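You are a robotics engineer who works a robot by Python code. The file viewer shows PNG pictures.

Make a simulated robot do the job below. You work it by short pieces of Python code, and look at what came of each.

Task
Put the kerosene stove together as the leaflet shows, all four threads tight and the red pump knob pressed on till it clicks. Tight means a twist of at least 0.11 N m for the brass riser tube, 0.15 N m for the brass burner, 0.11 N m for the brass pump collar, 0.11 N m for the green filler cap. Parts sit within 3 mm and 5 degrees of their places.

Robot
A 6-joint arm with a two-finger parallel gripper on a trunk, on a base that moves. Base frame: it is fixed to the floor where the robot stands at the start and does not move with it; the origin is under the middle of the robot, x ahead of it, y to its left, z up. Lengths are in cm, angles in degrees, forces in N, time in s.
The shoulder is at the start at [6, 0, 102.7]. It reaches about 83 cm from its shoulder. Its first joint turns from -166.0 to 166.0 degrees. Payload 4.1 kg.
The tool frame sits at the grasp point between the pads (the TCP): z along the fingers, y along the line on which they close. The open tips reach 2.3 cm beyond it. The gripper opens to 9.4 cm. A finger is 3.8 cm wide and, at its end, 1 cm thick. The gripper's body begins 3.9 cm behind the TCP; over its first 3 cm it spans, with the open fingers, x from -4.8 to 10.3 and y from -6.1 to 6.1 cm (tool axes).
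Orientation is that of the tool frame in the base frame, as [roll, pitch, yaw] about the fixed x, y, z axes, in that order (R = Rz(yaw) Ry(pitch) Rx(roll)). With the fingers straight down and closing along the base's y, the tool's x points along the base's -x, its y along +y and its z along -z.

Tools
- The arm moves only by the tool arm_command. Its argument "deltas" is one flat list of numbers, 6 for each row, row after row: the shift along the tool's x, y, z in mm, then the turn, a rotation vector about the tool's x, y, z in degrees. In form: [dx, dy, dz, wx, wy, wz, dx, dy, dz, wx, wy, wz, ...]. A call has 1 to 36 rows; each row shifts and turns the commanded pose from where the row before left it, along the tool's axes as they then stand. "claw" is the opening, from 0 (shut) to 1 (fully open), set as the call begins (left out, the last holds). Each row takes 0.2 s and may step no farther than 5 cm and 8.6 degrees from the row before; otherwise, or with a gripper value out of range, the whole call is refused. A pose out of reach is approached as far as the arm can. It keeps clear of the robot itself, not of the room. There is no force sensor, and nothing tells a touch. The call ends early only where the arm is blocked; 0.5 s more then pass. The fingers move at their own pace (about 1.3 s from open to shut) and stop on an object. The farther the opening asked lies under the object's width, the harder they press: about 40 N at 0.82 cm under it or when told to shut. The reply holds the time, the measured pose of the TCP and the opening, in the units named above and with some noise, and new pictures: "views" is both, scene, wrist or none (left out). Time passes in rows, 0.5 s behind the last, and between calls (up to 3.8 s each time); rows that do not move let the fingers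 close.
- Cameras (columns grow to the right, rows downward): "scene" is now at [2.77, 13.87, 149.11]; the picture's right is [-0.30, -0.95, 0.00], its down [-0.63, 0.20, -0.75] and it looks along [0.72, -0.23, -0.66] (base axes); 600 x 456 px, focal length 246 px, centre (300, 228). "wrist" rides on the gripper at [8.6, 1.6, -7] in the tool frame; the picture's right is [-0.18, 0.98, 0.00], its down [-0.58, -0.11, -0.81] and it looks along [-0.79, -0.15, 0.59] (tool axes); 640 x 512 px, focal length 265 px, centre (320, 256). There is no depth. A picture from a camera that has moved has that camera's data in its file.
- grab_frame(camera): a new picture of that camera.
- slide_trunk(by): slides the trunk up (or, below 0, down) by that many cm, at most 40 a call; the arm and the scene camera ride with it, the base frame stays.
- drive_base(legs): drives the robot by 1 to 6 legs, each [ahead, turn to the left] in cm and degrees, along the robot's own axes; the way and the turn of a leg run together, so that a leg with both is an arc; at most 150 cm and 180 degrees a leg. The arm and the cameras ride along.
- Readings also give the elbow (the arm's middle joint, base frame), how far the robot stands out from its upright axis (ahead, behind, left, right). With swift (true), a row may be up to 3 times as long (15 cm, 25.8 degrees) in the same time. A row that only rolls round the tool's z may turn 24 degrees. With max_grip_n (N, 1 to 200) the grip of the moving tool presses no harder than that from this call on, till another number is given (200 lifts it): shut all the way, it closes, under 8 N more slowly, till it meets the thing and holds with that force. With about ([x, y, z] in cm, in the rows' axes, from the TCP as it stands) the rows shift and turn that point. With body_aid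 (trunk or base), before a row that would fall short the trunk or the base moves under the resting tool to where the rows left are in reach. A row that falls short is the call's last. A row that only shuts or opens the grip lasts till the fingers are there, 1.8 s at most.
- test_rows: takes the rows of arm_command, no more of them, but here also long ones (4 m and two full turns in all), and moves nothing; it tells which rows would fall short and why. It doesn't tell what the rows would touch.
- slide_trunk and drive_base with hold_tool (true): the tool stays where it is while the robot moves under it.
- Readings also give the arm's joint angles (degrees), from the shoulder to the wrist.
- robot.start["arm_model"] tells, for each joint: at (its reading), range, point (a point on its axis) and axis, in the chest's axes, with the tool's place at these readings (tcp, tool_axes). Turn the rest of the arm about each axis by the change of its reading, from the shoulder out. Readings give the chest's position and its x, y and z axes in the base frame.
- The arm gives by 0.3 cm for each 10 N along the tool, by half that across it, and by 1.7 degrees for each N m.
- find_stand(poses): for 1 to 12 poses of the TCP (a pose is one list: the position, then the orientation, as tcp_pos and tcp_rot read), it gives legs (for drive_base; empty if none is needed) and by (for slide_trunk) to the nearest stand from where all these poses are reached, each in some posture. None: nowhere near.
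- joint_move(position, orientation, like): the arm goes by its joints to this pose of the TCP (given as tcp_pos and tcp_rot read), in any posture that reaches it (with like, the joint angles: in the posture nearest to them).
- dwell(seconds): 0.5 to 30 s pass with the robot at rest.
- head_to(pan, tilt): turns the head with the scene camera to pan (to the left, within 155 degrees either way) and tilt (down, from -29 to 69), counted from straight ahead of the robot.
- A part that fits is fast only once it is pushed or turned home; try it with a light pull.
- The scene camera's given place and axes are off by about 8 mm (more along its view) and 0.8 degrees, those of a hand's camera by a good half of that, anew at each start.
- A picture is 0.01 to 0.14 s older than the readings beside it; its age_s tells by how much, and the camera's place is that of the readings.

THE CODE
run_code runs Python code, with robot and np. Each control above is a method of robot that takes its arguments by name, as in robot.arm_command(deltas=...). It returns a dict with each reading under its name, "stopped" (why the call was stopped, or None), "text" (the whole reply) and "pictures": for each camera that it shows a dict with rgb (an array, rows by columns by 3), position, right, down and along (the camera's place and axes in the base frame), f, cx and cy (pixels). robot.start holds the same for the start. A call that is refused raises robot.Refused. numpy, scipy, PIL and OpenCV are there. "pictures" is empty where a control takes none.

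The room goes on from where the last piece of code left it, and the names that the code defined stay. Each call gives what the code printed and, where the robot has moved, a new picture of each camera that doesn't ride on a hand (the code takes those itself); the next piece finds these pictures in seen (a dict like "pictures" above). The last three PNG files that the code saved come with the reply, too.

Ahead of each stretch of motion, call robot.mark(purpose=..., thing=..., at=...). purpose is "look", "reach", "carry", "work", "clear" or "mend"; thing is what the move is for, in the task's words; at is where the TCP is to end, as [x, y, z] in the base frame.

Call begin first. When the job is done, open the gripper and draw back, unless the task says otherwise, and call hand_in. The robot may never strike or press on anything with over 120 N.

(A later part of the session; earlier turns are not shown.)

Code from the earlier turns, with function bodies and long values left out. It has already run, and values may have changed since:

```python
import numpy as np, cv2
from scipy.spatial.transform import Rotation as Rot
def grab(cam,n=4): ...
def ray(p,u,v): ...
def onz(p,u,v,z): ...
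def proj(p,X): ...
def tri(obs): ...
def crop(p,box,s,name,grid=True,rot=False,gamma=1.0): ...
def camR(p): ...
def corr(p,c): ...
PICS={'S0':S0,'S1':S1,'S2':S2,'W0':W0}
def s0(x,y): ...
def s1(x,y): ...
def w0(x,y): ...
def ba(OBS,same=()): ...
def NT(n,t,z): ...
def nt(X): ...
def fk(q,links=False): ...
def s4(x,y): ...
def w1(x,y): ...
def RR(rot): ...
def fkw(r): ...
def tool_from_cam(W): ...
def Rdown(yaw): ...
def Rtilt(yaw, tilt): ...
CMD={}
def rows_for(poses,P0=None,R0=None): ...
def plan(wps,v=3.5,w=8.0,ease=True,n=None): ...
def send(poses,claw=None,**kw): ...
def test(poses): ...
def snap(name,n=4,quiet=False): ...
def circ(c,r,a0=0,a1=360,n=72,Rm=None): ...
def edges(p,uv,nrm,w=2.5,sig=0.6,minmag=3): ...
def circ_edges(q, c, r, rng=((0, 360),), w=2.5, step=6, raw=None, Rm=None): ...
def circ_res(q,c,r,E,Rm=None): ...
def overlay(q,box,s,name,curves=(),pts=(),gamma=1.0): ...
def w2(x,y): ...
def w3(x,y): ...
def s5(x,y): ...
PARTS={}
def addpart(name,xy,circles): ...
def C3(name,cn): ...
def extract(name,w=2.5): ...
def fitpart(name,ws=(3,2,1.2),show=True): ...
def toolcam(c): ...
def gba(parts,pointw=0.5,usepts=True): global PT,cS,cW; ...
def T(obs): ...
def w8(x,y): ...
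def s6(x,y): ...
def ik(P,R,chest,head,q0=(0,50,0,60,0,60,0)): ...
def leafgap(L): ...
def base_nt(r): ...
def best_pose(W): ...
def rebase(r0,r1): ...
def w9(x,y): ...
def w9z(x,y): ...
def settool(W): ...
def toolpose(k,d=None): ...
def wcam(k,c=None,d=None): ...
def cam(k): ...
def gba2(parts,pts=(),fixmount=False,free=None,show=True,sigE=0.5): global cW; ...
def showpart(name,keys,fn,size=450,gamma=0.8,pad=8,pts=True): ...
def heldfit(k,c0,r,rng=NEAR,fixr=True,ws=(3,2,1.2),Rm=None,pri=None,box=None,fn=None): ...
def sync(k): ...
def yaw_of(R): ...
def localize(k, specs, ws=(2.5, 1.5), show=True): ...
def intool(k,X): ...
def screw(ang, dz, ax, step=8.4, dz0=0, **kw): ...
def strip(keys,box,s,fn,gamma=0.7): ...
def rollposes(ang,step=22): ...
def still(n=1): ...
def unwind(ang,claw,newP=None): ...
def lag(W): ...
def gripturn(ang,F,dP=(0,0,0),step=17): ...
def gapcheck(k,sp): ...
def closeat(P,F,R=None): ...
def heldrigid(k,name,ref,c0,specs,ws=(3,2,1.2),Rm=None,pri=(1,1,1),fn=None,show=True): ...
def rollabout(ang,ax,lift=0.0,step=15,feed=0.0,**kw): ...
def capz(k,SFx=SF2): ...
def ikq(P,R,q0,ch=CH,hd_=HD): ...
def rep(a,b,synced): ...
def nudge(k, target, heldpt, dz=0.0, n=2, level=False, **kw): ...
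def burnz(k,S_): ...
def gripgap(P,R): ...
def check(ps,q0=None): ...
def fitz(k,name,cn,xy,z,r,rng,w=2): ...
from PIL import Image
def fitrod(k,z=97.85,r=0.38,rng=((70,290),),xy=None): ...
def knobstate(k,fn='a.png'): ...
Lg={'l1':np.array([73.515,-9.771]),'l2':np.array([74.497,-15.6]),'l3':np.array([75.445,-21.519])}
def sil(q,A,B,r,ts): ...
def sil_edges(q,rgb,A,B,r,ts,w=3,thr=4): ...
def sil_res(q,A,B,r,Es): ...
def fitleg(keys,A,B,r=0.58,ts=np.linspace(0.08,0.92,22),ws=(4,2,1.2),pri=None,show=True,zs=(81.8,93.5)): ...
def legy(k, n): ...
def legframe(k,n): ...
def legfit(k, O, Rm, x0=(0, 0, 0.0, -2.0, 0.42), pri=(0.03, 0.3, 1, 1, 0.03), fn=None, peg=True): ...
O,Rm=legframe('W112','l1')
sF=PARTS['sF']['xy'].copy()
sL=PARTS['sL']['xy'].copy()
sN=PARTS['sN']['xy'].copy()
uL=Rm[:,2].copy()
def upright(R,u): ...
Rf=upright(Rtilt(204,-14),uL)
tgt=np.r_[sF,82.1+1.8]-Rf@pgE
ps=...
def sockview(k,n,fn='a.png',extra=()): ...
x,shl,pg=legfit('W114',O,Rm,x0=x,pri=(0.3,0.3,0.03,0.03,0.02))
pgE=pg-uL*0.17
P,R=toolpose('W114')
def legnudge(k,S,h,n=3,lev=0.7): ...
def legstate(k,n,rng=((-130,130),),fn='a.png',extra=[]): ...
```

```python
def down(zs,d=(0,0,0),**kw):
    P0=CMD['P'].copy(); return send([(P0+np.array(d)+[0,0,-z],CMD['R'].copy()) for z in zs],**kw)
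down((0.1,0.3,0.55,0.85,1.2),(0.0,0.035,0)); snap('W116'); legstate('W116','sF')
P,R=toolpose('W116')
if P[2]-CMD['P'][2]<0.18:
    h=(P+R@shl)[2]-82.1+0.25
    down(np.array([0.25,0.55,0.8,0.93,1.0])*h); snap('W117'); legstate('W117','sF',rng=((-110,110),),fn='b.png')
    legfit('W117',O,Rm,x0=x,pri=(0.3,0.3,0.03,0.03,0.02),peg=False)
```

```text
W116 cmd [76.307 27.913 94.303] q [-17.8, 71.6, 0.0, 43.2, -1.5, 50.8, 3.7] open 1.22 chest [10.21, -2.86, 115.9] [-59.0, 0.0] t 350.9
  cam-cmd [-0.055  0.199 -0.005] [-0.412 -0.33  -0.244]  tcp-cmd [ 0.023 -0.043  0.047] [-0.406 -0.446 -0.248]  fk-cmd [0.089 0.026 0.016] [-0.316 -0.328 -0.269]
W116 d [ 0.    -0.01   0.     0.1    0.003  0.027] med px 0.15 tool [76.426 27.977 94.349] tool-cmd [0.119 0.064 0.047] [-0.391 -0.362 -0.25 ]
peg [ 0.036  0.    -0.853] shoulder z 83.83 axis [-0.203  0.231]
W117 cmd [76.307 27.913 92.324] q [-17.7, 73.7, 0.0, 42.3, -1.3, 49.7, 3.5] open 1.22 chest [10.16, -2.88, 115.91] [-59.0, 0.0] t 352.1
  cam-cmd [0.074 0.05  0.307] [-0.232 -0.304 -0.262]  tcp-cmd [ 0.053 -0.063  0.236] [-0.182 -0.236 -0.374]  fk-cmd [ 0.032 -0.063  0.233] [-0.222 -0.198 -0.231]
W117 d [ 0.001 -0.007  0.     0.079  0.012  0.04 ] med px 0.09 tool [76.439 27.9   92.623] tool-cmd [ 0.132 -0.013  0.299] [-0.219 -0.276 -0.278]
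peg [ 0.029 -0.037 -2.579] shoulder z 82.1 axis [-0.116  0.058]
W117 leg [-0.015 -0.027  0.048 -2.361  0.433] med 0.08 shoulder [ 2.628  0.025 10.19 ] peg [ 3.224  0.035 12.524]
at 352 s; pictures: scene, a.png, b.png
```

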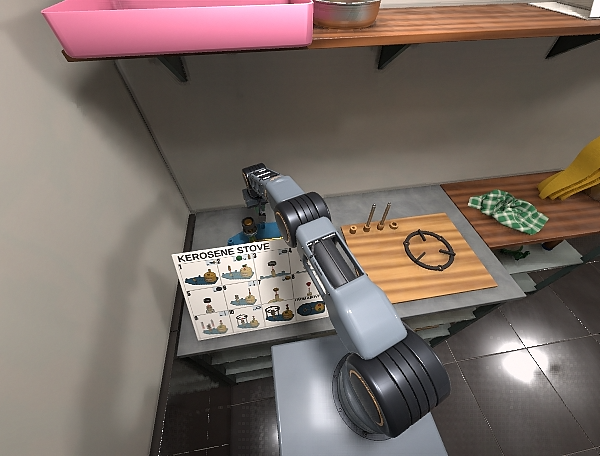

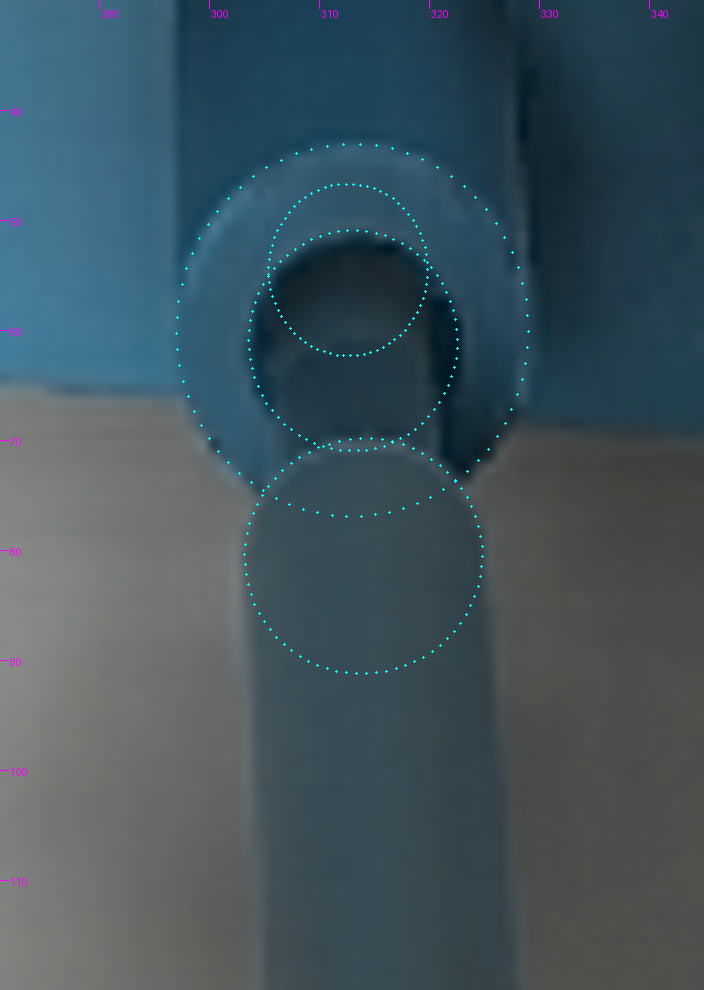

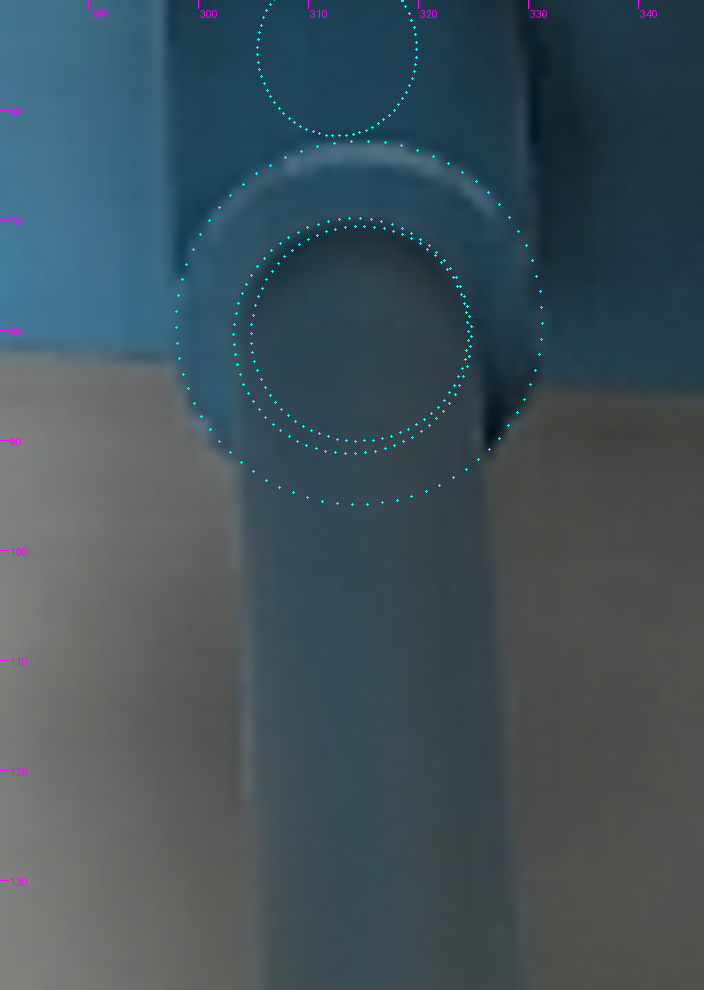

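```python
for n in Lg: Lg[n]=PARTS[n]['xy'].copy()
robot.mark(purpose='clear',thing='first leg',at=[76.3,27.9,98.0])
P0=CMD['P'].copy(); R0=CMD['R'].copy()
send([(P0+[0,0,z],R0) for z in (0.15,0.25,0.3,0.8,2.2,4.0,5.6)],claw=0.36); snap('W118',quiet=True)
robot.mark(purpose='reach',thing='second leg',at=[float(Lg['l2'][0]),float(Lg['l2'][1]),92.5])
Rl=Rtilt(180,-12)
ps=plan([(np.r_[sF+[-0.1,-4],102.6],Rtilt(201,-14)),(np.r_[76,13,104.2],Rtilt(195,-13)),(np.r_[75,-8,102],Rtilt(184,-12)),(np.r_[Lg['l2'],97.8],Rl)],v=4.2); check(ps); print(test(ps))
send(ps); snap('W119')
SH=[(n,'hold',((-120,120),)) for n in Lg]+[(n,'foot',((-70,70),)) for n in Lg]
localize('W119',SH); A,B=legy('W119','l2')
localize('W118',[('sF','out',((-130,130),))])
overlay(cam('W118'),(260,0,380,230),4,'a.png',[circ(*C3('sF','out')),circ(np.r_[sF,93.85],0.635)],gamma=0.8)
overlay(cam('W119'),(170,0,470,300),3,'b.png',[circ(*C3(n,'hold')) for n in Lg]+[circ(np.r_[Lg[n],93.55],0.635) for n in ('l2','l3')],gamma=0.8)
```

```text
ik err 0.0 arm gap 19.2 hand gap 9.2 min elbow 46.0 max J6 17.0 min J5 43.0 end q [ 23.  53.  73.   4.  43. -17.] rows 14
every row is in reach
None
W119 cmd [ 74.607 -15.728  97.8  ] q [23.3, 52.9, 0.0, 72.7, 4.5, 42.8, -17.6] open 3.41 chest [10.2, -2.89, 115.9] [-59.0, 0.0] t 357.3
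  cam-cmd [-0.118 -0.075  0.091] [ 0.125 -0.114  0.21 ]  tcp-cmd [-0.007 -0.292  0.09 ] [-0.  -0.   0.2]  fk-cmd [ 0.014 -0.304  0.061] [ 0.03  -0.064  0.196]
W119 d [-0.009 -0.008  0.002  0.06  -0.038  0.003] med px 0.15 tool [ 74.63  -15.989  97.884] tool-cmd [ 0.023 -0.261  0.084] [ 0.072 -0.089  0.207]
shift [ 0.002 -0.002] low [ 3.285  0.243 15.234] high [0.982 0.253 4.478] med 0.37
W118 d [ 0.007 -0.014  0.     0.11   0.049  0.036] med px 0.2 tool [76.335 27.869 97.886] tool-cmd [ 0.028 -0.045 -0.038] [-0.178 -0.245 -0.267]
at 357 s; pictures: scene, a.png, b.png
```

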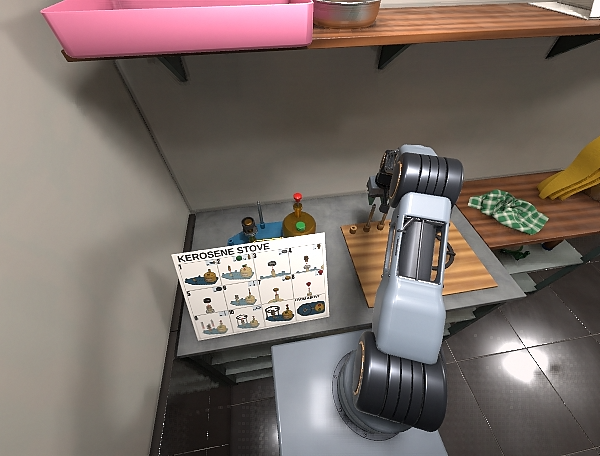

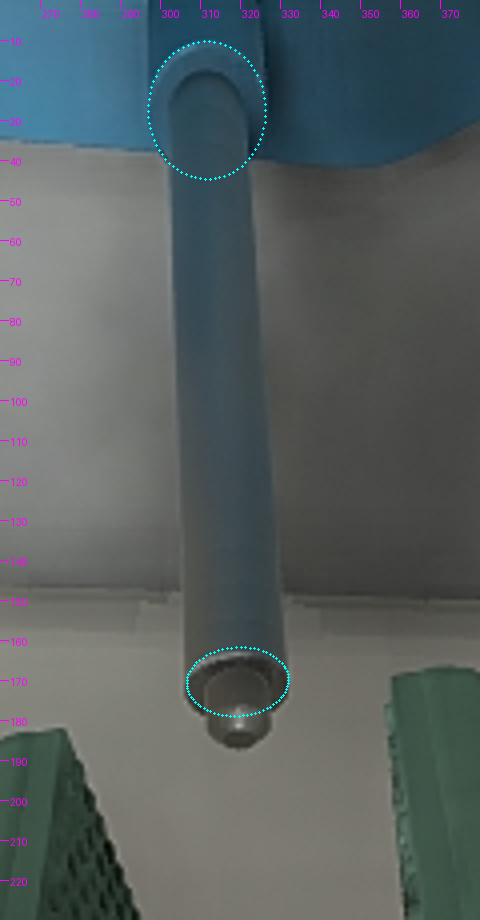

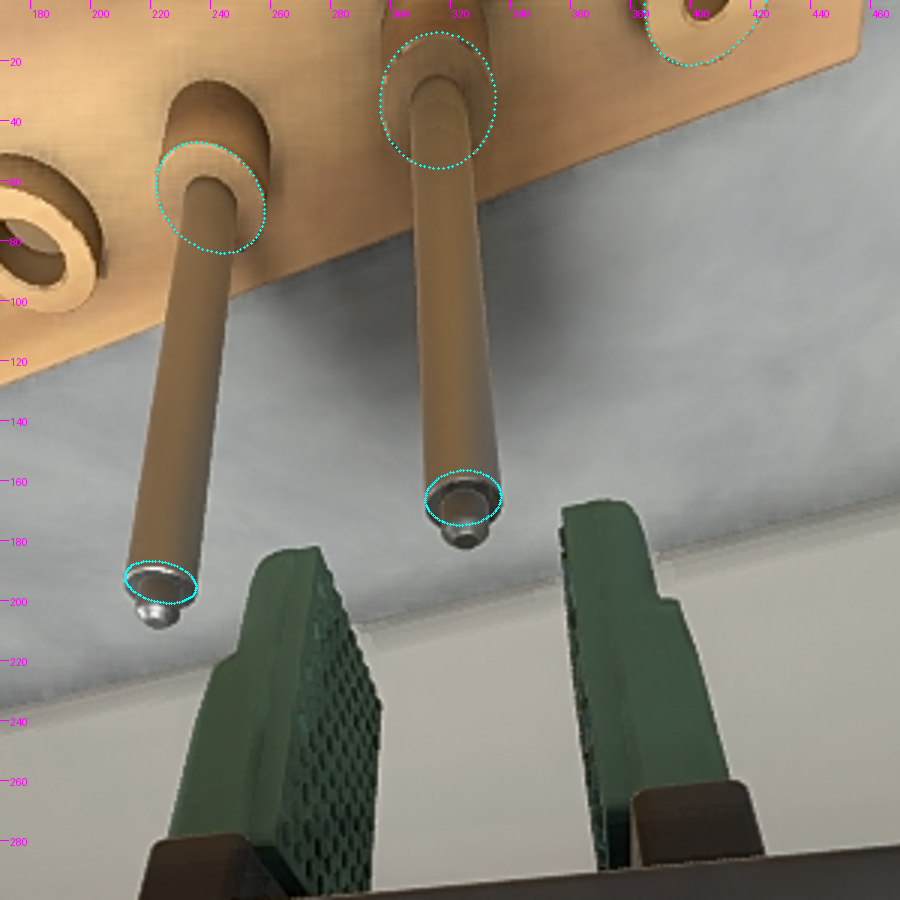

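```python
send(plan([(np.r_[Lg['l2']+[0.0,0.17],92.45],None)],v=2.5)); snap('W120')
localize('W120',SH); A,B=legy('W120','l2')
dy=0.75*B[1]+0.25*A[1]; print('dy',dy)
assert abs(dy)<0.5
closeat(CMD['P']+CMD['R']@np.array([0,dy,0]),35); snap('W121'); localize('W121',SH); A,B=legy('W121','l2')
robot.mark(purpose='carry',thing='second leg',at=[67.35,39.45,92.7])
down((-0.4,-1.1,-2.0,-3.0,-3.9,-4.5)); snap('W122')
O,Rm=legframe('W121','l2'); print(O,Rm[:,2])
x,shl,pg=legfit('W122',O,Rm,x0=(0,0,0.04,-2.35,0.44),pri=(0.05,0.3,0.1,0.1,0.02),fn='a.png'); uL=Rm[:,2].copy(); pgE=pg-uL*0.17
strip(['W121','W122'],(270,0,370,300),3,'b.png')
```

```text
W120 cmd [ 74.607 -15.558  92.45 ] q [23.0, 59.0, 0.0, 71.5, 4.9, 37.9, -17.9] open 3.41 chest [10.2, -2.89, 115.9] [-59.0, 0.0] t 358.8
  cam-cmd [-0.013 -0.06  -0.071] [ 0.073 -0.038  0.26 ]  tcp-cmd [ 0.023 -0.272  0.   ] [-0.  -0.   0.2]  fk-cmd [ 0.095 -0.184 -0.016] [ 0.037 -0.065  0.228]
W120 d [-0.018 -0.009  0.021  0.042 -0.018 -0.051] med px 0.13 tool [ 74.684 -15.749  92.37 ] tool-cmd [ 0.077 -0.19  -0.08 ] [ 0.033 -0.045  0.262]
shift [ 0. -0.] low [2.177 0.015 9.833] high [-0.119  0.021 -0.925] med 0.3
dy 0.019506598492282177
W121 cmd [ 74.607 -15.539  92.45 ] q [22.9, 58.9, 0.0, 71.6, 4.8, 37.9, -17.7] open 1.22 chest [10.19, -2.89, 115.9] [-59.0, 0.0] t 361.4
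  cam-cmd [-0.006  0.125 -0.14 ] [-0.019 -0.025  0.22 ]  tcp-cmd [ 0.103 -0.051  0.07 ] [-0.  -0.   0.2]  fk-cmd [ 0.084 -0.114  0.039] [ 0.005 -0.052  0.197]
W121 d [-0.027 -0.011  0.019  0.023 -0.116  0.003] med px 0.15 tool [ 74.69  -15.668  92.442] tool-cmd [ 0.084 -0.13  -0.008] [-0.037 -0.037  0.23 ]
shift [0.072 0.036] low [2.197 0.019 9.902] high [-0.097 -0.024 -0.856] med 0.46
W122 cmd [ 74.607 -15.539  96.95 ] q [22.9, 53.6, 0.0, 72.9, 4.4, 41.9, -17.2] open 1.22 chest [10.2, -2.88, 115.9] [-59.0, 0.0] t 363.0
  cam-cmd [-0.119 -0.017  0.1  ] [0.113 0.006 0.197]  tcp-cmd [-0.057 -0.151  0.06 ] [-0.  -0.   0.2]  fk-cmd [ 0.031 -0.092  0.115] [-0.004 -0.031  0.207]
[ 2.301 -0.053 10.391] [-0.209 -0.001 -0.978]
W122 leg [ 0.033 -0.059  0.064 -2.306  0.453] med 0.14 shoulder [ 2.32   0.006 10.321] peg [ 2.815  0.008 12.64 ]
at 363 s; pictures: scene, a.png, b.png
```

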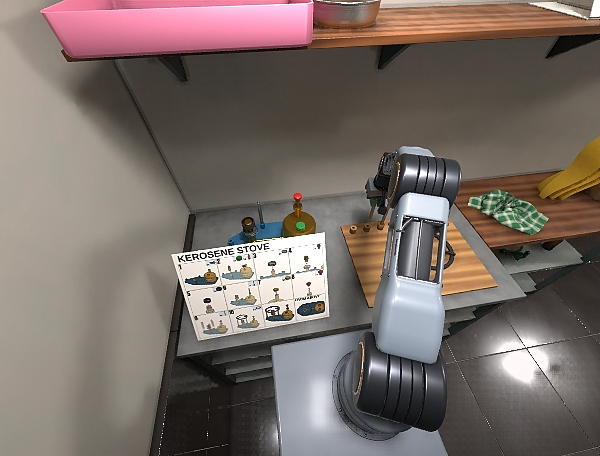

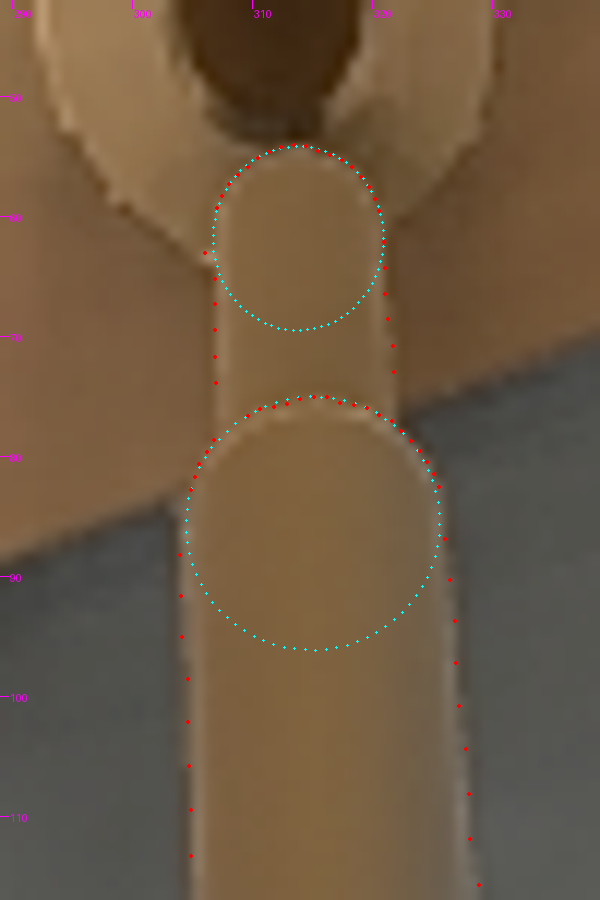

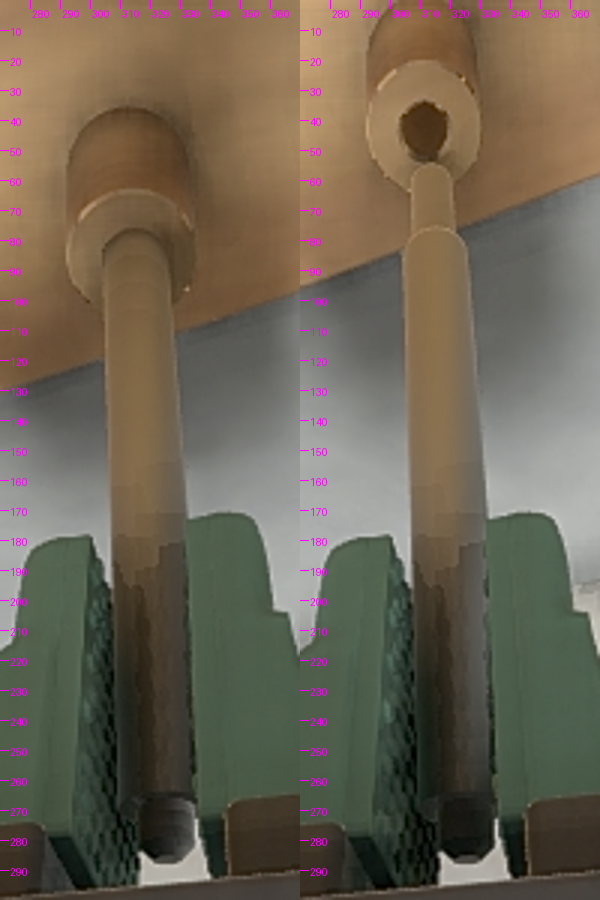

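```python
Rf=upright(Rtilt(230,-12),uL); tgt=np.r_[sL,82.1+1.8]-Rf@pgE; print(tgt)
ps=plan([(NT(71,-20,102),Rtilt(186,-12)),(NT(70.6,-4,106.6),Rtilt(198,-12)),(NT(71.3,14,107.6),Rtilt(216,-12)),(NT(72.5,25.5,107),Rtilt(227,-12)),(tgt+[0,0,5],Rf),(tgt,Rf)],v=4.0); check(ps); print(test(ps))
print(np.array([np.r_[nt(p+R@pgE)[:2],(p+R@pgE)[2]] for p,R in ps]).round(1))
```

```text
[67.424 39.54  97.019]
ik err 0.0 arm gap 15.9 hand gap 5.2 min elbow 47.0 max J6 17.0 min J5 42.0 end q [-29.  67.  47.   3.  54. -13.] rows 19
every row is in reach
None
[[ 71.1 -25.8  84.9]
 [ 71.  -23.4  86.8]
 [ 70.9 -20.2  88.8]
 [ 70.8 -16.8  90.2]
 [ 70.6 -13.1  91.5]
 [ 70.5  -9.4  92.6]
 [ 70.5  -5.6  93.3]
 [ 70.5  -1.8  93.7]
 [ 70.6   2.   94. ]
 [ 70.7   5.8  94.2]
 [ 70.9   9.6  94.4]
 [ 71.1  13.4  94.5]
 [ 71.5  17.4  94.4]
 [ 72.   21.6  94.3]
 [ 72.4  25.   93.9]
 [ 72.6  27.6  91.7]
 [ 72.7  28.4  87.8]
 [ 72.7  28.4  85.1]
 [ 72.7  28.4  83.9]]
at 363 s; pictures: scene
```

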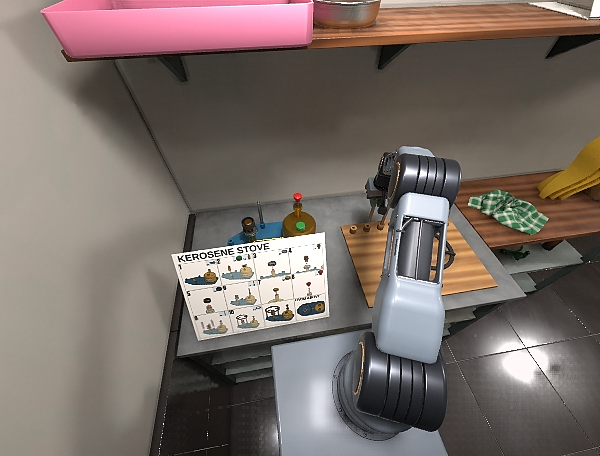

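```python
send(ps); snap('W123')
localize('W123',[('sL','out',((-140,140),))])
x,shl,pg=legfit('W123',O,Rm,x0=x,pri=(0.3,0.3,0.03,0.03,0.02)); pgE=pg-uL*0.17
legstate('W123','sL')
Image.fromarray(np.clip(PICS['W123']['rgb'],0,255).astype(np.uint8)).save('b.png')
```

```text
W123 cmd [67.424 39.54  97.019] q [-29.5, 67.0, 0.0, 47.2, 3.0, 54.0, -12.9] open 1.22 chest [10.2, -2.86, 115.9] [-59.0, 0.0] t 367.3
  cam-cmd [-0.118  0.252 -0.105] [ 0.089  0.06  -0.272]  tcp-cmd [-0.044  0.05   0.001] [ 0.073 -0.013 -0.3  ]  fk-cmd [-0.035  0.076 -0.082] [ 0.078  0.05  -0.223]
W123 d [ 0.001 -0.016  0.     0.134  0.011  0.049] med px 0.18 tool [67.492 39.677 97.006] tool-cmd [ 0.068  0.137 -0.013] [ 0.085  0.028 -0.267]
W123 leg [ 0.026 -0.092  0.071 -2.311  0.443] med 0.18 shoulder [ 2.312  0.039 10.316] peg [ 2.808  0.04  12.645]
W123 d [-0.001 -0.02   0.     0.156 -0.007  0.066] med px 0.22 tool [67.514 39.659 97.023] tool-cmd [0.09  0.119 0.005] [ 0.082  0.024 -0.267]
peg [0.064 0.165 1.8  ] shoulder z 86.45 axis [ 0.024 -0.082]
at 367 s; pictures: scene, a.png, b.png
```

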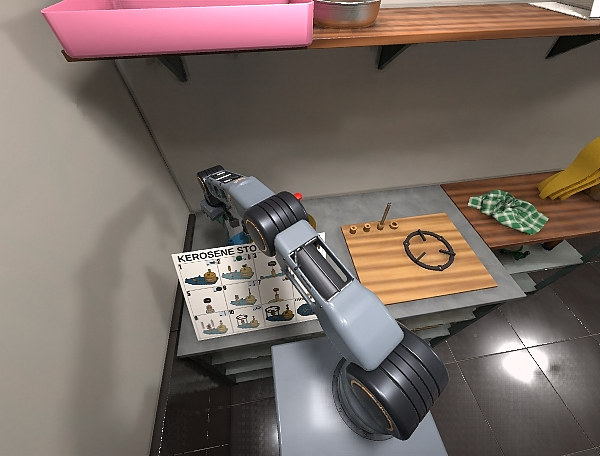

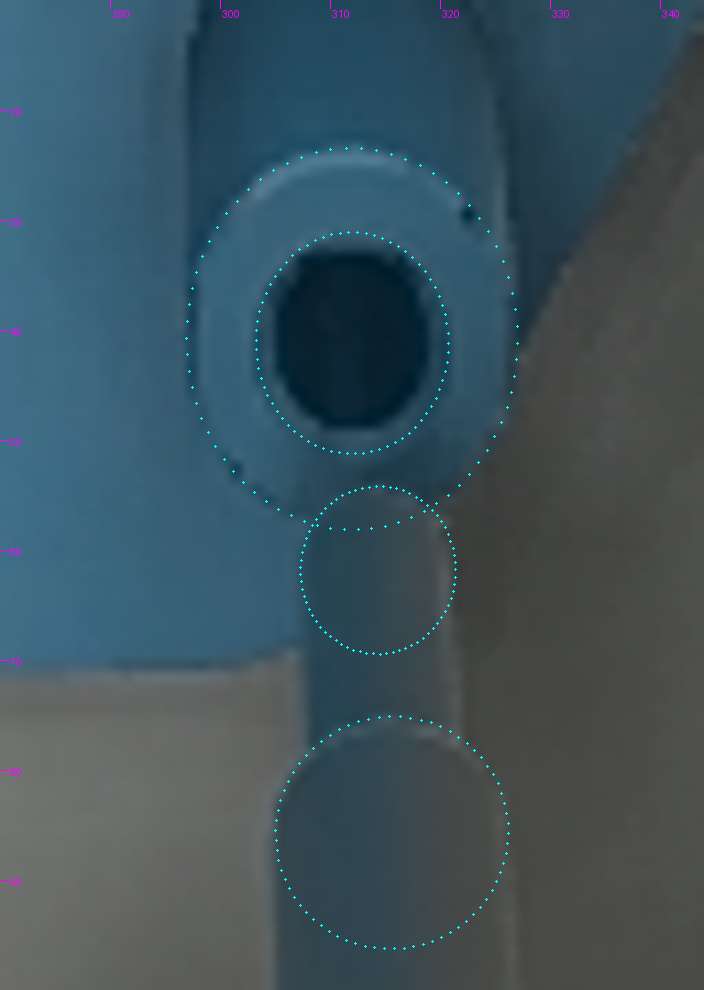

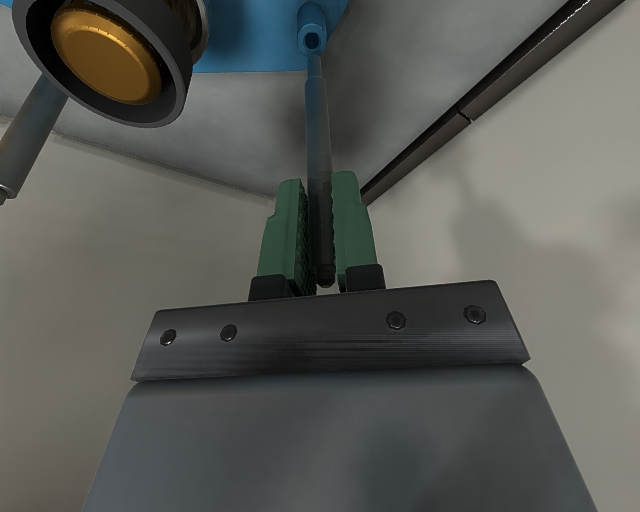

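```python
legnudge('W123',sL,0.25,lev=0.0); snap('W124'); legstate('W124','sL')
```

```text
nudge [-0.064 -0.165 -1.55 ] [-0. -0.  0.]
W124 cmd [67.36  39.375 95.469] q [-29.2, 68.0, 0.0, 48.0, 3.1, 52.2, -13.3] open 1.22 chest [10.2, -2.86, 115.9] [-59.0, 0.0] t 368.3
  cam-cmd [ 0.072  0.083 -0.102] [ 0.132  0.    -0.184]  tcp-cmd [ 0.09  -0.165 -0.039] [ 0.073 -0.013 -0.3  ]  fk-cmd [ 0.086 -0.143 -0.065] [ 0.062  0.021 -0.261]
W124 d [ 0.004 -0.008 -0.     0.065  0.034  0.037] med px 0.11 tool [67.508 39.333 95.438] tool-cmd [ 0.147 -0.041 -0.031] [ 0.11  -0.006 -0.222]
peg [ 0.064 -0.154  0.214] shoulder z 84.87 axis [-0.006 -0.11 ]
at 368 s; pictures: scene, a.png
```

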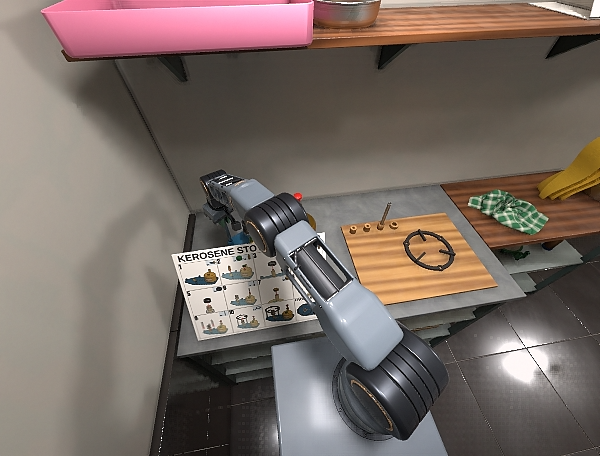

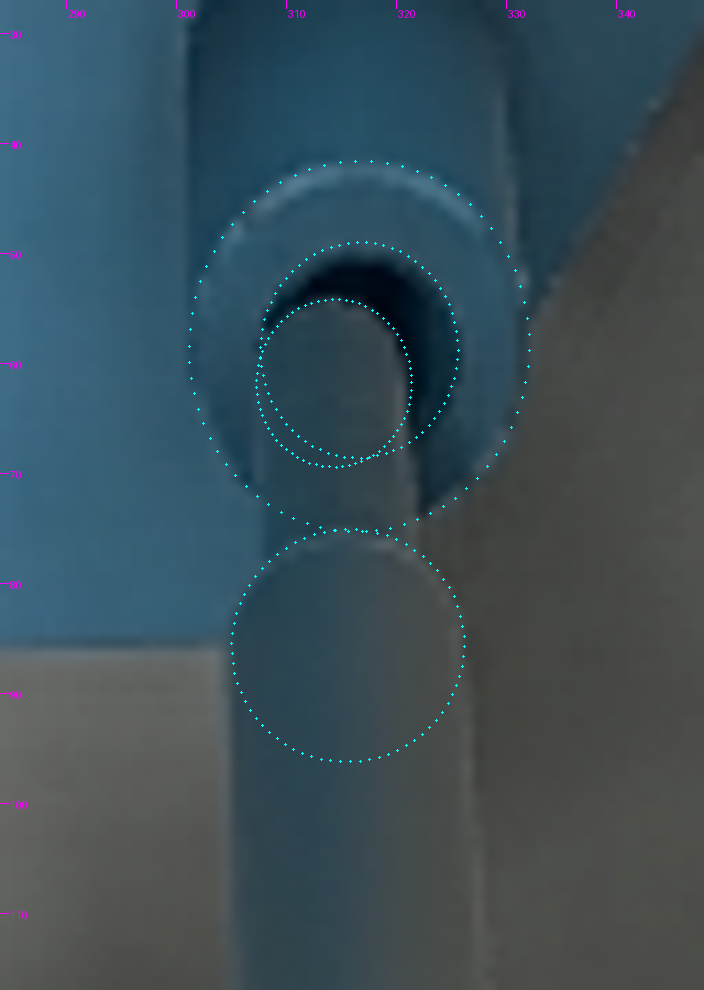

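```python
down((0.0,0.15,0.4,0.75,1.15),(-0.055,0.11,0)); snap('W125'); legstate('W125','sL')
P,R=toolpose('W125')
if P[2]-CMD['P'][2]<0.18:
    h=(P+R@shl)[2]-82.1+0.25; e=(P+R@pgE)[:2]-sL
    down(np.array([0.25,0.55,0.8,0.93,1.0])*h,np.r_[-0.5*e,0]); snap('W126'); legstate('W126','sL',rng=((-110,110),),fn='b.png')
    legfit('W126',O,Rm,x0=x,pri=(0.3,0.3,0.03,0.03,0.02),peg=False)
```

```text
W125 cmd [67.305 39.485 94.319] q [-29.3, 69.3, 0.0, 47.3, 3.1, 51.5, -13.2] open 1.22 chest [10.19, -2.84, 115.9] [-59.0, 0.0] t 370.3
  cam-cmd [ 0.073  0.106 -0.058] [-0.021  0.071 -0.211]  tcp-cmd [0.025 0.005 0.031] [ 0.073 -0.013 -0.2  ]  fk-cmd [ 0.129 -0.086  0.068] [ 0.112 -0.057 -0.281]
W125 d [ 0.004 -0.009  0.     0.087  0.031  0.056] med px 0.21 tool [67.468 39.524 94.389] tool-cmd [0.163 0.04  0.07 ] [ 0.028  0.02  -0.223]
peg [ 0.019  0.018 -0.835] shoulder z 83.82 axis [ 0.02  -0.028]
W126 cmd [67.296 39.476 92.351] q [-29.2, 71.6, 0.0, 46.1, 3.4, 50.5, -13.5] open 1.22 chest [10.13, -2.88, 115.91] [-59.0, 0.0] t 371.4
  cam-cmd [0.072 0.041 0.168] [ 0.179  0.096 -0.222]  tcp-cmd [ 0.054 -0.106  0.349] [ 0.212 -0.002 -0.279]  fk-cmd [ 0.14  -0.131  0.254] [ 0.221  0.09  -0.269]
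W126 d [ 0.005 -0.004 -0.     0.048  0.047  0.047] med px 0.27 tool [67.432 39.457 92.655] tool-cmd [ 0.136 -0.019  0.304] [ 0.198  0.071 -0.243]
peg [-0.029 -0.01  -2.568] shoulder z 82.08 axis [ 0.071 -0.199]
W126 leg [-0.012 -0.11   0.074 -2.311  0.443] med 0.09 shoulder [ 2.275  0.057 10.321] peg [ 2.772  0.059 12.653]
at 371 s; pictures: scene, a.png, b.png
```

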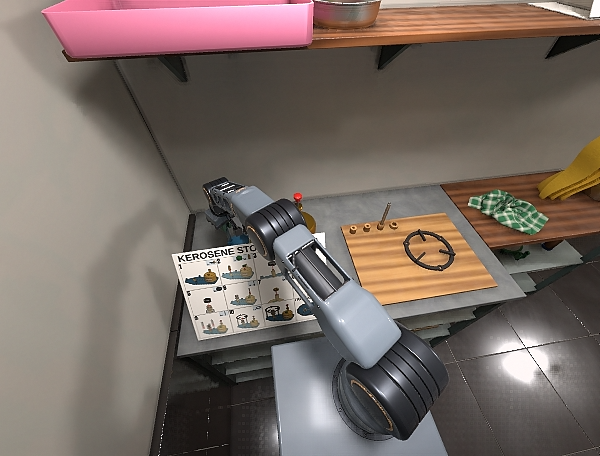

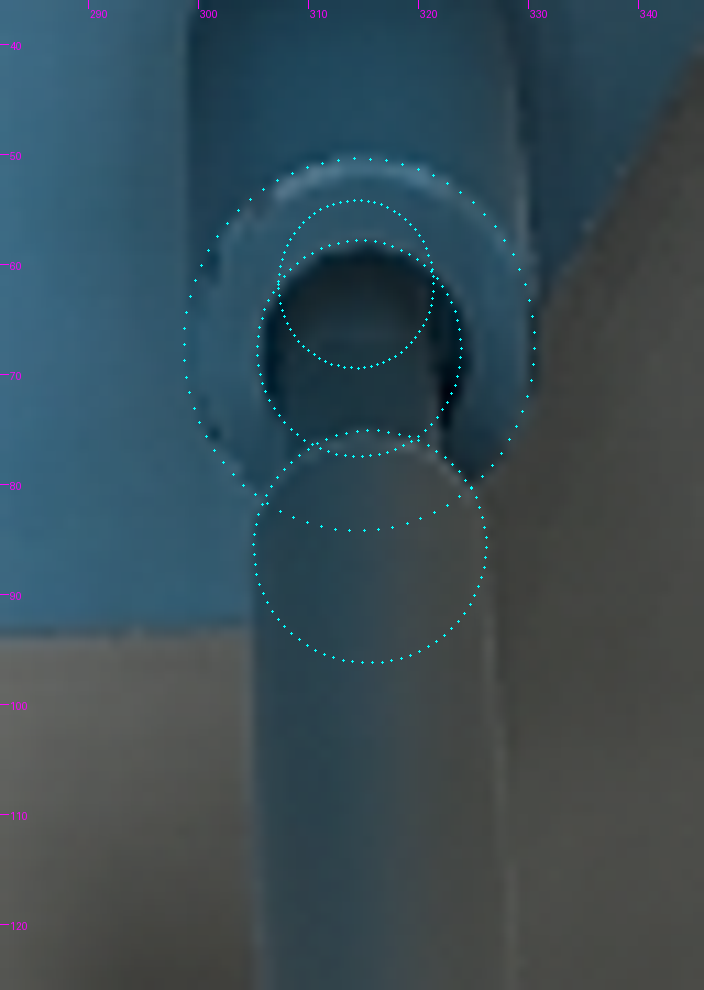

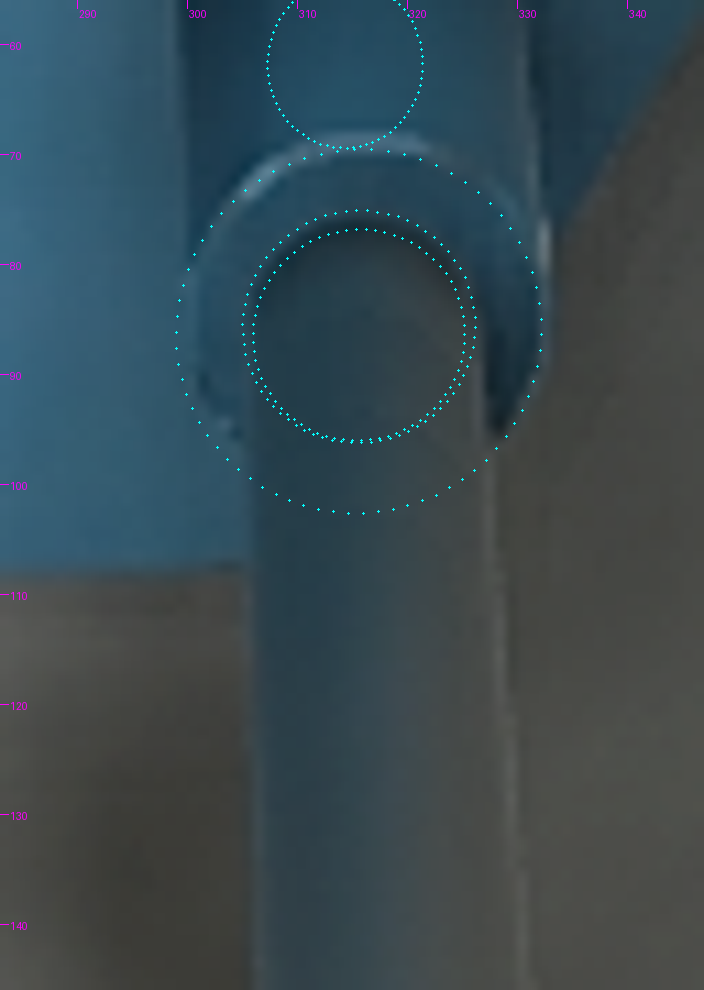

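```python
for y in (280,295,310): print(y,end=' '); check([(np.r_[sN,z],Rdown(y)) for z in (92,97,102,106)],q0=[-22,48,0,83,0,49,-79])
robot.mark(purpose='clear',thing='second leg',at=[67.3,39.5,98.0])
P0=CMD['P'].copy(); R0=CMD['R'].copy()
send([(P0+[0,0,z],R0) for z in (0.15,0.25,0.3,0.8,2.2,4.0,5.6)],claw=0.36); snap('W127',quiet=True)
robot.mark(purpose='reach',thing='third leg',at=[float(Lg['l3'][0]),float(Lg['l3'][1]),92.5])
Rl=Rdown(275)
ps=plan([(NT(72.6,23,102.3),Rtilt(234,-11)),(NT(72,2,104.2),Rtilt(250,-7)),(NT(71.4,-22,102),Rtilt(268,-2)),(np.r_[Lg['l3'],97.6],Rl)],v=4.3); check(ps); print(test(ps))
send(ps); snap('W128')
SH=[(n,'hold',((-120,120),)) for n in Lg]+[(n,'foot',((-70,70),)) for n in Lg]
localize('W128',SH); A,B=legy('W128','l3')
localize('W127',[('sL','out',((-130,130),))])
overlay(cam('W127'),(260,0,380,230),4,'a.png',[circ(*C3('sL','out')),circ(np.r_[sL,93.85],0.635)],gamma=0.8)
overlay(cam('W128'),(170,0,470,300),3,'b.png',[circ(*C3(n,'hold')) for n in Lg]+[circ(np.r_[Lg[n],93.55],0.635) for n in ('l3',)],gamma=0.8)
```

```text
280 ik err 0.0 arm gap 11.8 hand gap 5.5 min elbow 81.0 max J6 69.0 min J5 44.0 end q [-22.  40.  81.   0.  59. -69.] rows 4
295 ik err 0.0 arm gap 11.8 hand gap 4.5 min elbow 81.0 max J6 84.0 min J5 44.0 end q [-22.  40.  81.   0.  59. -84.] rows 4
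310 ik err 0.0 arm gap 11.8 hand gap 4.0 min elbow 81.0 max J6 99.0 min J5 44.0 end q [-22.  40.  81.   0.  59. -99.] rows 4
ik err 0.0 arm gap 17.8 hand gap 5.5 min elbow 45.0 max J6 113.0 min J5 54.0 end q [  27.   67.   45.    0.   67. -113.] rows 17
every row is in reach
None
W128 cmd [ 75.523 -21.682  97.6  ] q [27.3, 67.0, 0.0, 45.0, -0.2, 67.8, -113.4] open 3.33 chest [10.2, -2.88, 115.9] [-59.0, 0.0] t 377.7
  cam-cmd [0.016 0.055 0.264] [-0.252 -0.159  0.145]  tcp-cmd [ 0.157 -0.178  0.17 ] [-0.29  -0.126  0.1  ]  fk-cmd [ 0.167 -0.166  0.204] [-0.24  -0.125  0.064]
W128 d [-0.02  -0.003 -0.001  0.024 -0.054 -0.09 ] med px 0.17 tool [ 75.661 -21.832  97.722] tool-cmd [ 0.137 -0.15   0.122] [-0.277 -0.148  0.119]
shift [-0.009  0.016] low [-0.239  0.148 15.421] high [-0.184  0.148  4.421] med 0.17
W127 d [-0.002 -0.016 -0.     0.117 -0.016  0.043] med px 0.19 tool [67.474 39.331 98.022] tool-cmd [ 0.178 -0.144  0.071] [-0.299  0.028 -0.257]
at 378 s; pictures: scene, a.png, b.png
```

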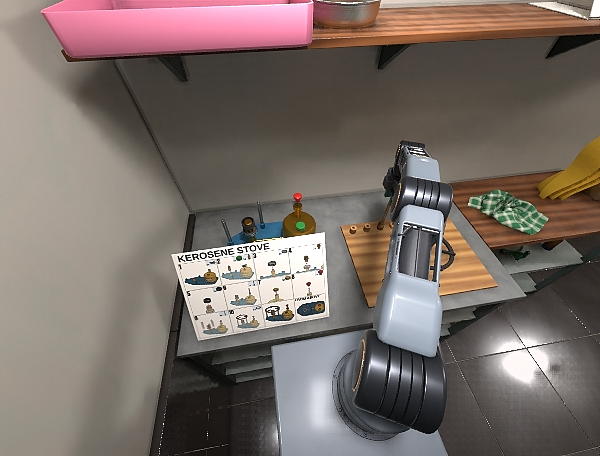

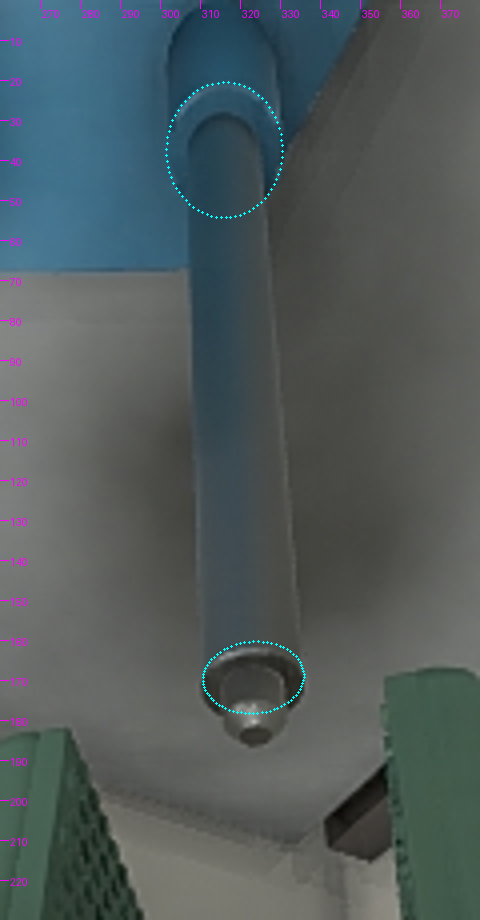

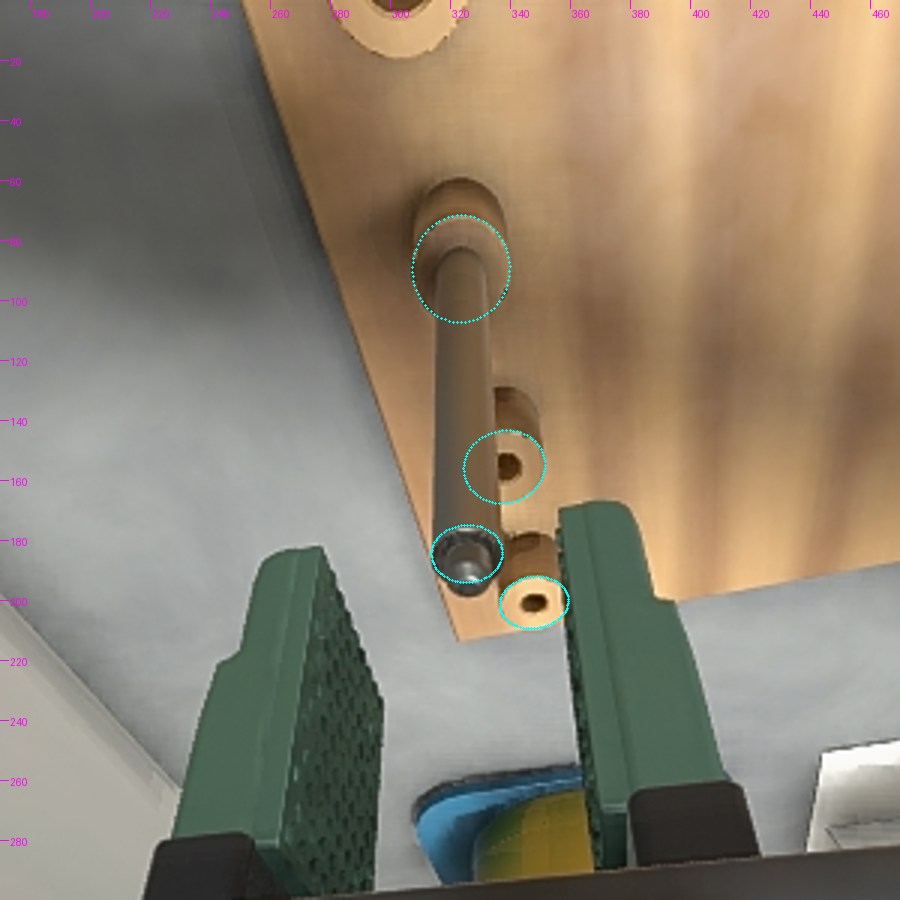

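```python
send(plan([(np.r_[Lg['l3']+[-0.1,0.1],92.35],None)],v=2.5)); snap('W129')
SH3=[('l3','hold',((-120,120),)),('l3','foot',((-70,70),))]
localize('W129',SH3); A,B=legy('W129','l3')
dy=0.75*B[1]+0.25*A[1]; print('dy',dy)
assert abs(dy)<0.5
closeat(CMD['P']+CMD['R']@np.array([0,dy,0]),35); snap('W130'); localize('W130',SH3); A,B=legy('W130','l3')
robot.mark(purpose='carry',thing='third leg',at=[61.8,25.8,92.7])
down((-0.4,-1.1,-2.0,-3.0,-3.9,-4.5)); snap('W131')
O,Rm=legframe('W130','l3'); print(O,Rm[:,2])
x,shl,pg=legfit('W131',O,Rm,x0=(0,0,0.05,-2.33,0.44),pri=(0.05,0.3,0.1,0.1,0.02),fn='a.png'); uL=Rm[:,2].copy(); pgE=pg-uL*0.17
strip(['W130','W131'],(270,50,370,320),3,'b.png')
```

```text
W129 cmd [ 75.423 -21.582  92.35 ] q [27.2, 71.9, 0.0, 44.8, -0.2, 63.1, -113.4] open 3.33 chest [10.18, -2.88, 115.9] [-59.0, 0.0] t 379.1
  cam-cmd [0.069 0.065 0.164] [-0.246 -0.103  0.082]  tcp-cmd [ 0.017 -0.038  0.17 ] [-0.29  -0.126  0.1  ]  fk-cmd [ 0.071 -0.096  0.213] [-0.233 -0.133  0.174]
W129 d [-0.009 -0.001 -0.     0.007 -0.075 -0.048] med px 0.12 tool [ 75.483 -21.68   92.484] tool-cmd [ 0.059 -0.098  0.134] [-0.261 -0.114  0.104]
shift [0.    0.009] low [-0.042 -0.024 10.184] high [ 0.009 -0.033 -0.815] med 0.2
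dy -0.030720649262135667
W130 cmd [ 75.454 -21.58   92.35 ] q [27.2, 72.4, 0.0, 44.0, -0.3, 63.6, -113.3] open 1.25 chest [10.19, -2.89, 115.9] [-59.0, 0.0] t 381.5
  cam-cmd [0.193 0.043 0.126] [-0.152  0.04   0.069]  tcp-cmd [ 0.176 -0.04   0.08 ] [-0.299 -0.026  0.1  ]  fk-cmd [ 0.09  -0.152  0.104] [-0.256  0.09   0.117]
W130 d [-0.008  0.003  0.    -0.011 -0.064 -0.044] med px 0.18 tool [ 75.596 -21.693  92.41 ] tool-cmd [ 0.142 -0.114  0.06 ] [-0.21   0.039  0.085]
shift [-0.016 -0.077] low [-0.054  0.045 10.11 ] high [-0.014 -0.004 -0.89 ] med 0.19
W131 cmd [ 75.454 -21.58   96.85 ] q [27.2, 67.2, 0.0, 46.0, -0.2, 66.7, -113.3] open 1.25 chest [10.2, -2.89, 115.9] [-59.0, 0.0] t 383.1
  cam-cmd [0.049 0.086 0.158] [-0.205  0.028  0.042]  tcp-cmd [-0.084 -0.1    0.27 ] [-0.299 -0.026  0.1  ]  fk-cmd [ 0.076 -0.117  0.159] [-0.205 -0.025  0.062]
[-0.055  0.061 10.61 ] [ 0.004  0.001 -1.   ]
W131 leg [ 0.008  0.049  0.069 -2.616  0.363] med 0.34 shoulder [-0.047  0.012 10.54 ] peg [-0.057  0.009 13.226]
at 383 s; pictures: scene, a.png, b.png
```

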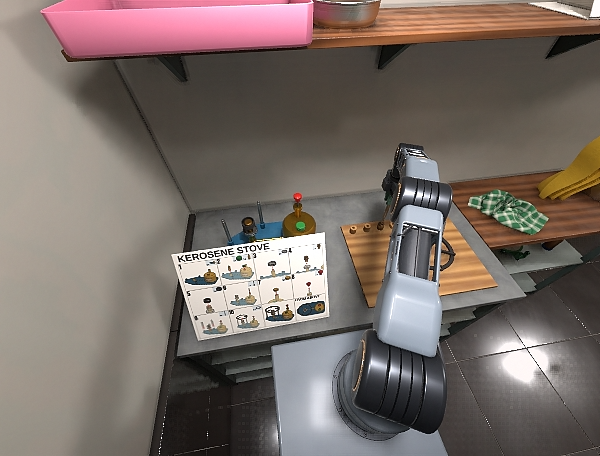

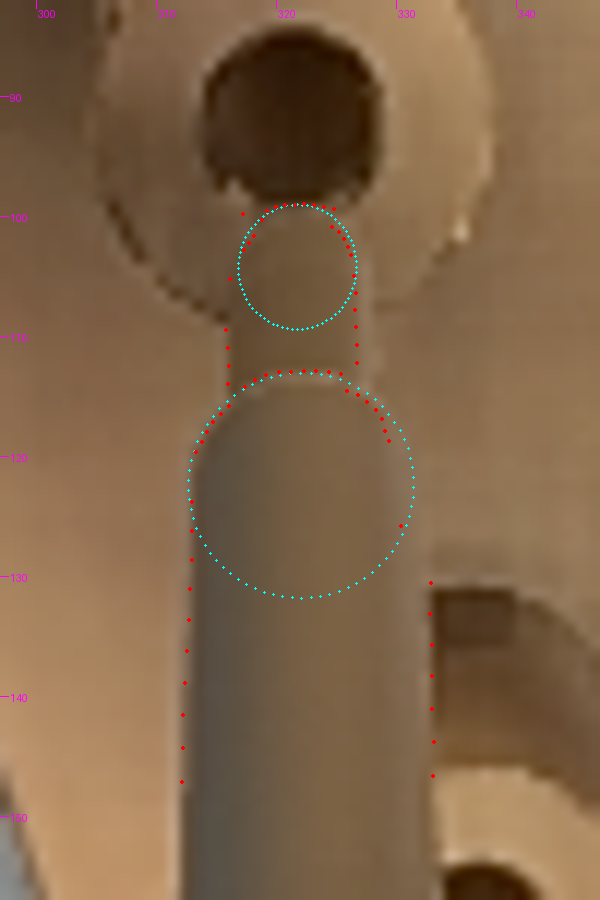

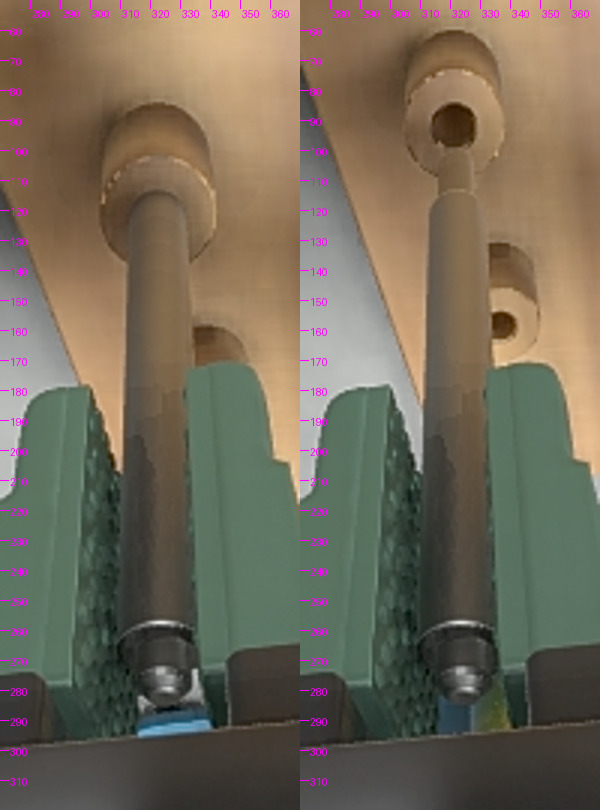

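```python
x=np.array([0.008,0.045,0.06,-2.32,0.44]); pg=O+Rm@np.array([x[0],x[1],x[3]]); shl=O+Rm@x[:3]; pgE=pg-uL*0.17
Rf=upright(Rdown(279),uL); tgt=np.r_[sN,82.1+1.8]-Rf@pgE; print(tgt)
ps=plan([(NT(70.8,-26,101),Rdown(275.5)),(NT(69,-6,105.8),Rdown(277)),(NT(67.3,6,106),Rdown(278)),(NT(65.6,14,103.5),Rdown(279)),(tgt,Rf)],v=4.0); check(ps); print(test(ps))
pp=np.array([np.r_[nt(p+R@pgE)[:2],(p+R@pgE)[2]] for p,R in ps]); print(pp.round(1))
assert all(z>92.3 for n,t,z in pp if -3<t<6) and all(z>90.2 for n,t,z in pp if -8<t<10)
send(ps); snap('W132')
localize('W132',[('sN','out',((-140,140),)),('sL','out',((-120,120),))])
x,shl,pg=legfit('W132',O,Rm,x0=x,pri=(0.3,0.3,0.03,0.03,0.02),fn='b.png'); pgE=pg-uL*0.17
legstate('W132','sN')
Image.fromarray(np.clip(PICS['W132']['rgb'],0,255).astype(np.uint8)).save('c.png')
```

```text
[61.833 25.806 97.   ]
ik err 0.0 arm gap 15.1 hand gap 5.6 min elbow 50.0 max J6 112.0 min J5 49.0 end q [-22.  49.  82.  -0.  49. -68.] rows 17
every row is in reach
None
[[ 71.1 -31.8  84.6]
 [ 71.  -29.3  86.2]
 [ 70.8 -26.   87.9]
 [ 70.6 -22.6  89.1]
 [ 70.3 -19.1  90.3]
 [ 70.  -15.4  91.3]
 [ 69.6 -11.8  92.1]
 [ 69.2  -8.1  92.6]
 [ 68.8  -4.5  92.7]
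 [ 68.3  -0.8  92.8]
 [ 67.8   2.9  92.9]
 [ 67.2   6.5  92.9]
 [ 66.4  10.6  92.2]
 [ 65.7  13.7  90.7]
 [ 65.3  15.2  88.1]
 [ 65.1  15.8  85.3]
 [ 65.1  15.8  83.9]]
W132 cmd [61.833 25.806 97.   ] q [-22.3, 48.4, 0.0, 82.4, -0.4, 49.3, -67.2] open 1.25 chest [10.2, -2.86, 115.9] [-59.0, 0.0] t 387.0
  cam-cmd [ 0.195  0.168 -0.076] [-0.092 -0.108 -0.244]  tcp-cmd [ 0.077  0.064 -0.04 ] [ 0.014 -0.056 -0.3  ]  fk-cmd [ 0.181 -0.087 -0.062] [-0.115 -0.09  -0.354]
W132 d [-0.004 -0.007 -0.01   0.057 -0.023  0.008] med px 0.3 tool [62.042 25.831 96.948] tool-cmd [ 0.208  0.026 -0.051] [-0.079 -0.1   -0.287]
W132 leg [ 0.009  0.016  0.067 -2.331  0.432] med 0.18 shoulder [-0.046  0.045 10.543] peg [-0.055  0.043 12.941]
W132 d [-0.002 -0.006  0.     0.051 -0.021  0.011] med px 0.25 tool [62.035 25.833 96.952] tool-cmd [ 0.202  0.027 -0.048] [-0.078 -0.1   -0.277]
peg [0.196 0.004 1.741] shoulder z 86.41 axis [-0.1    0.078]
at 387 s; pictures: scene, b.png, a.png, c.png
```

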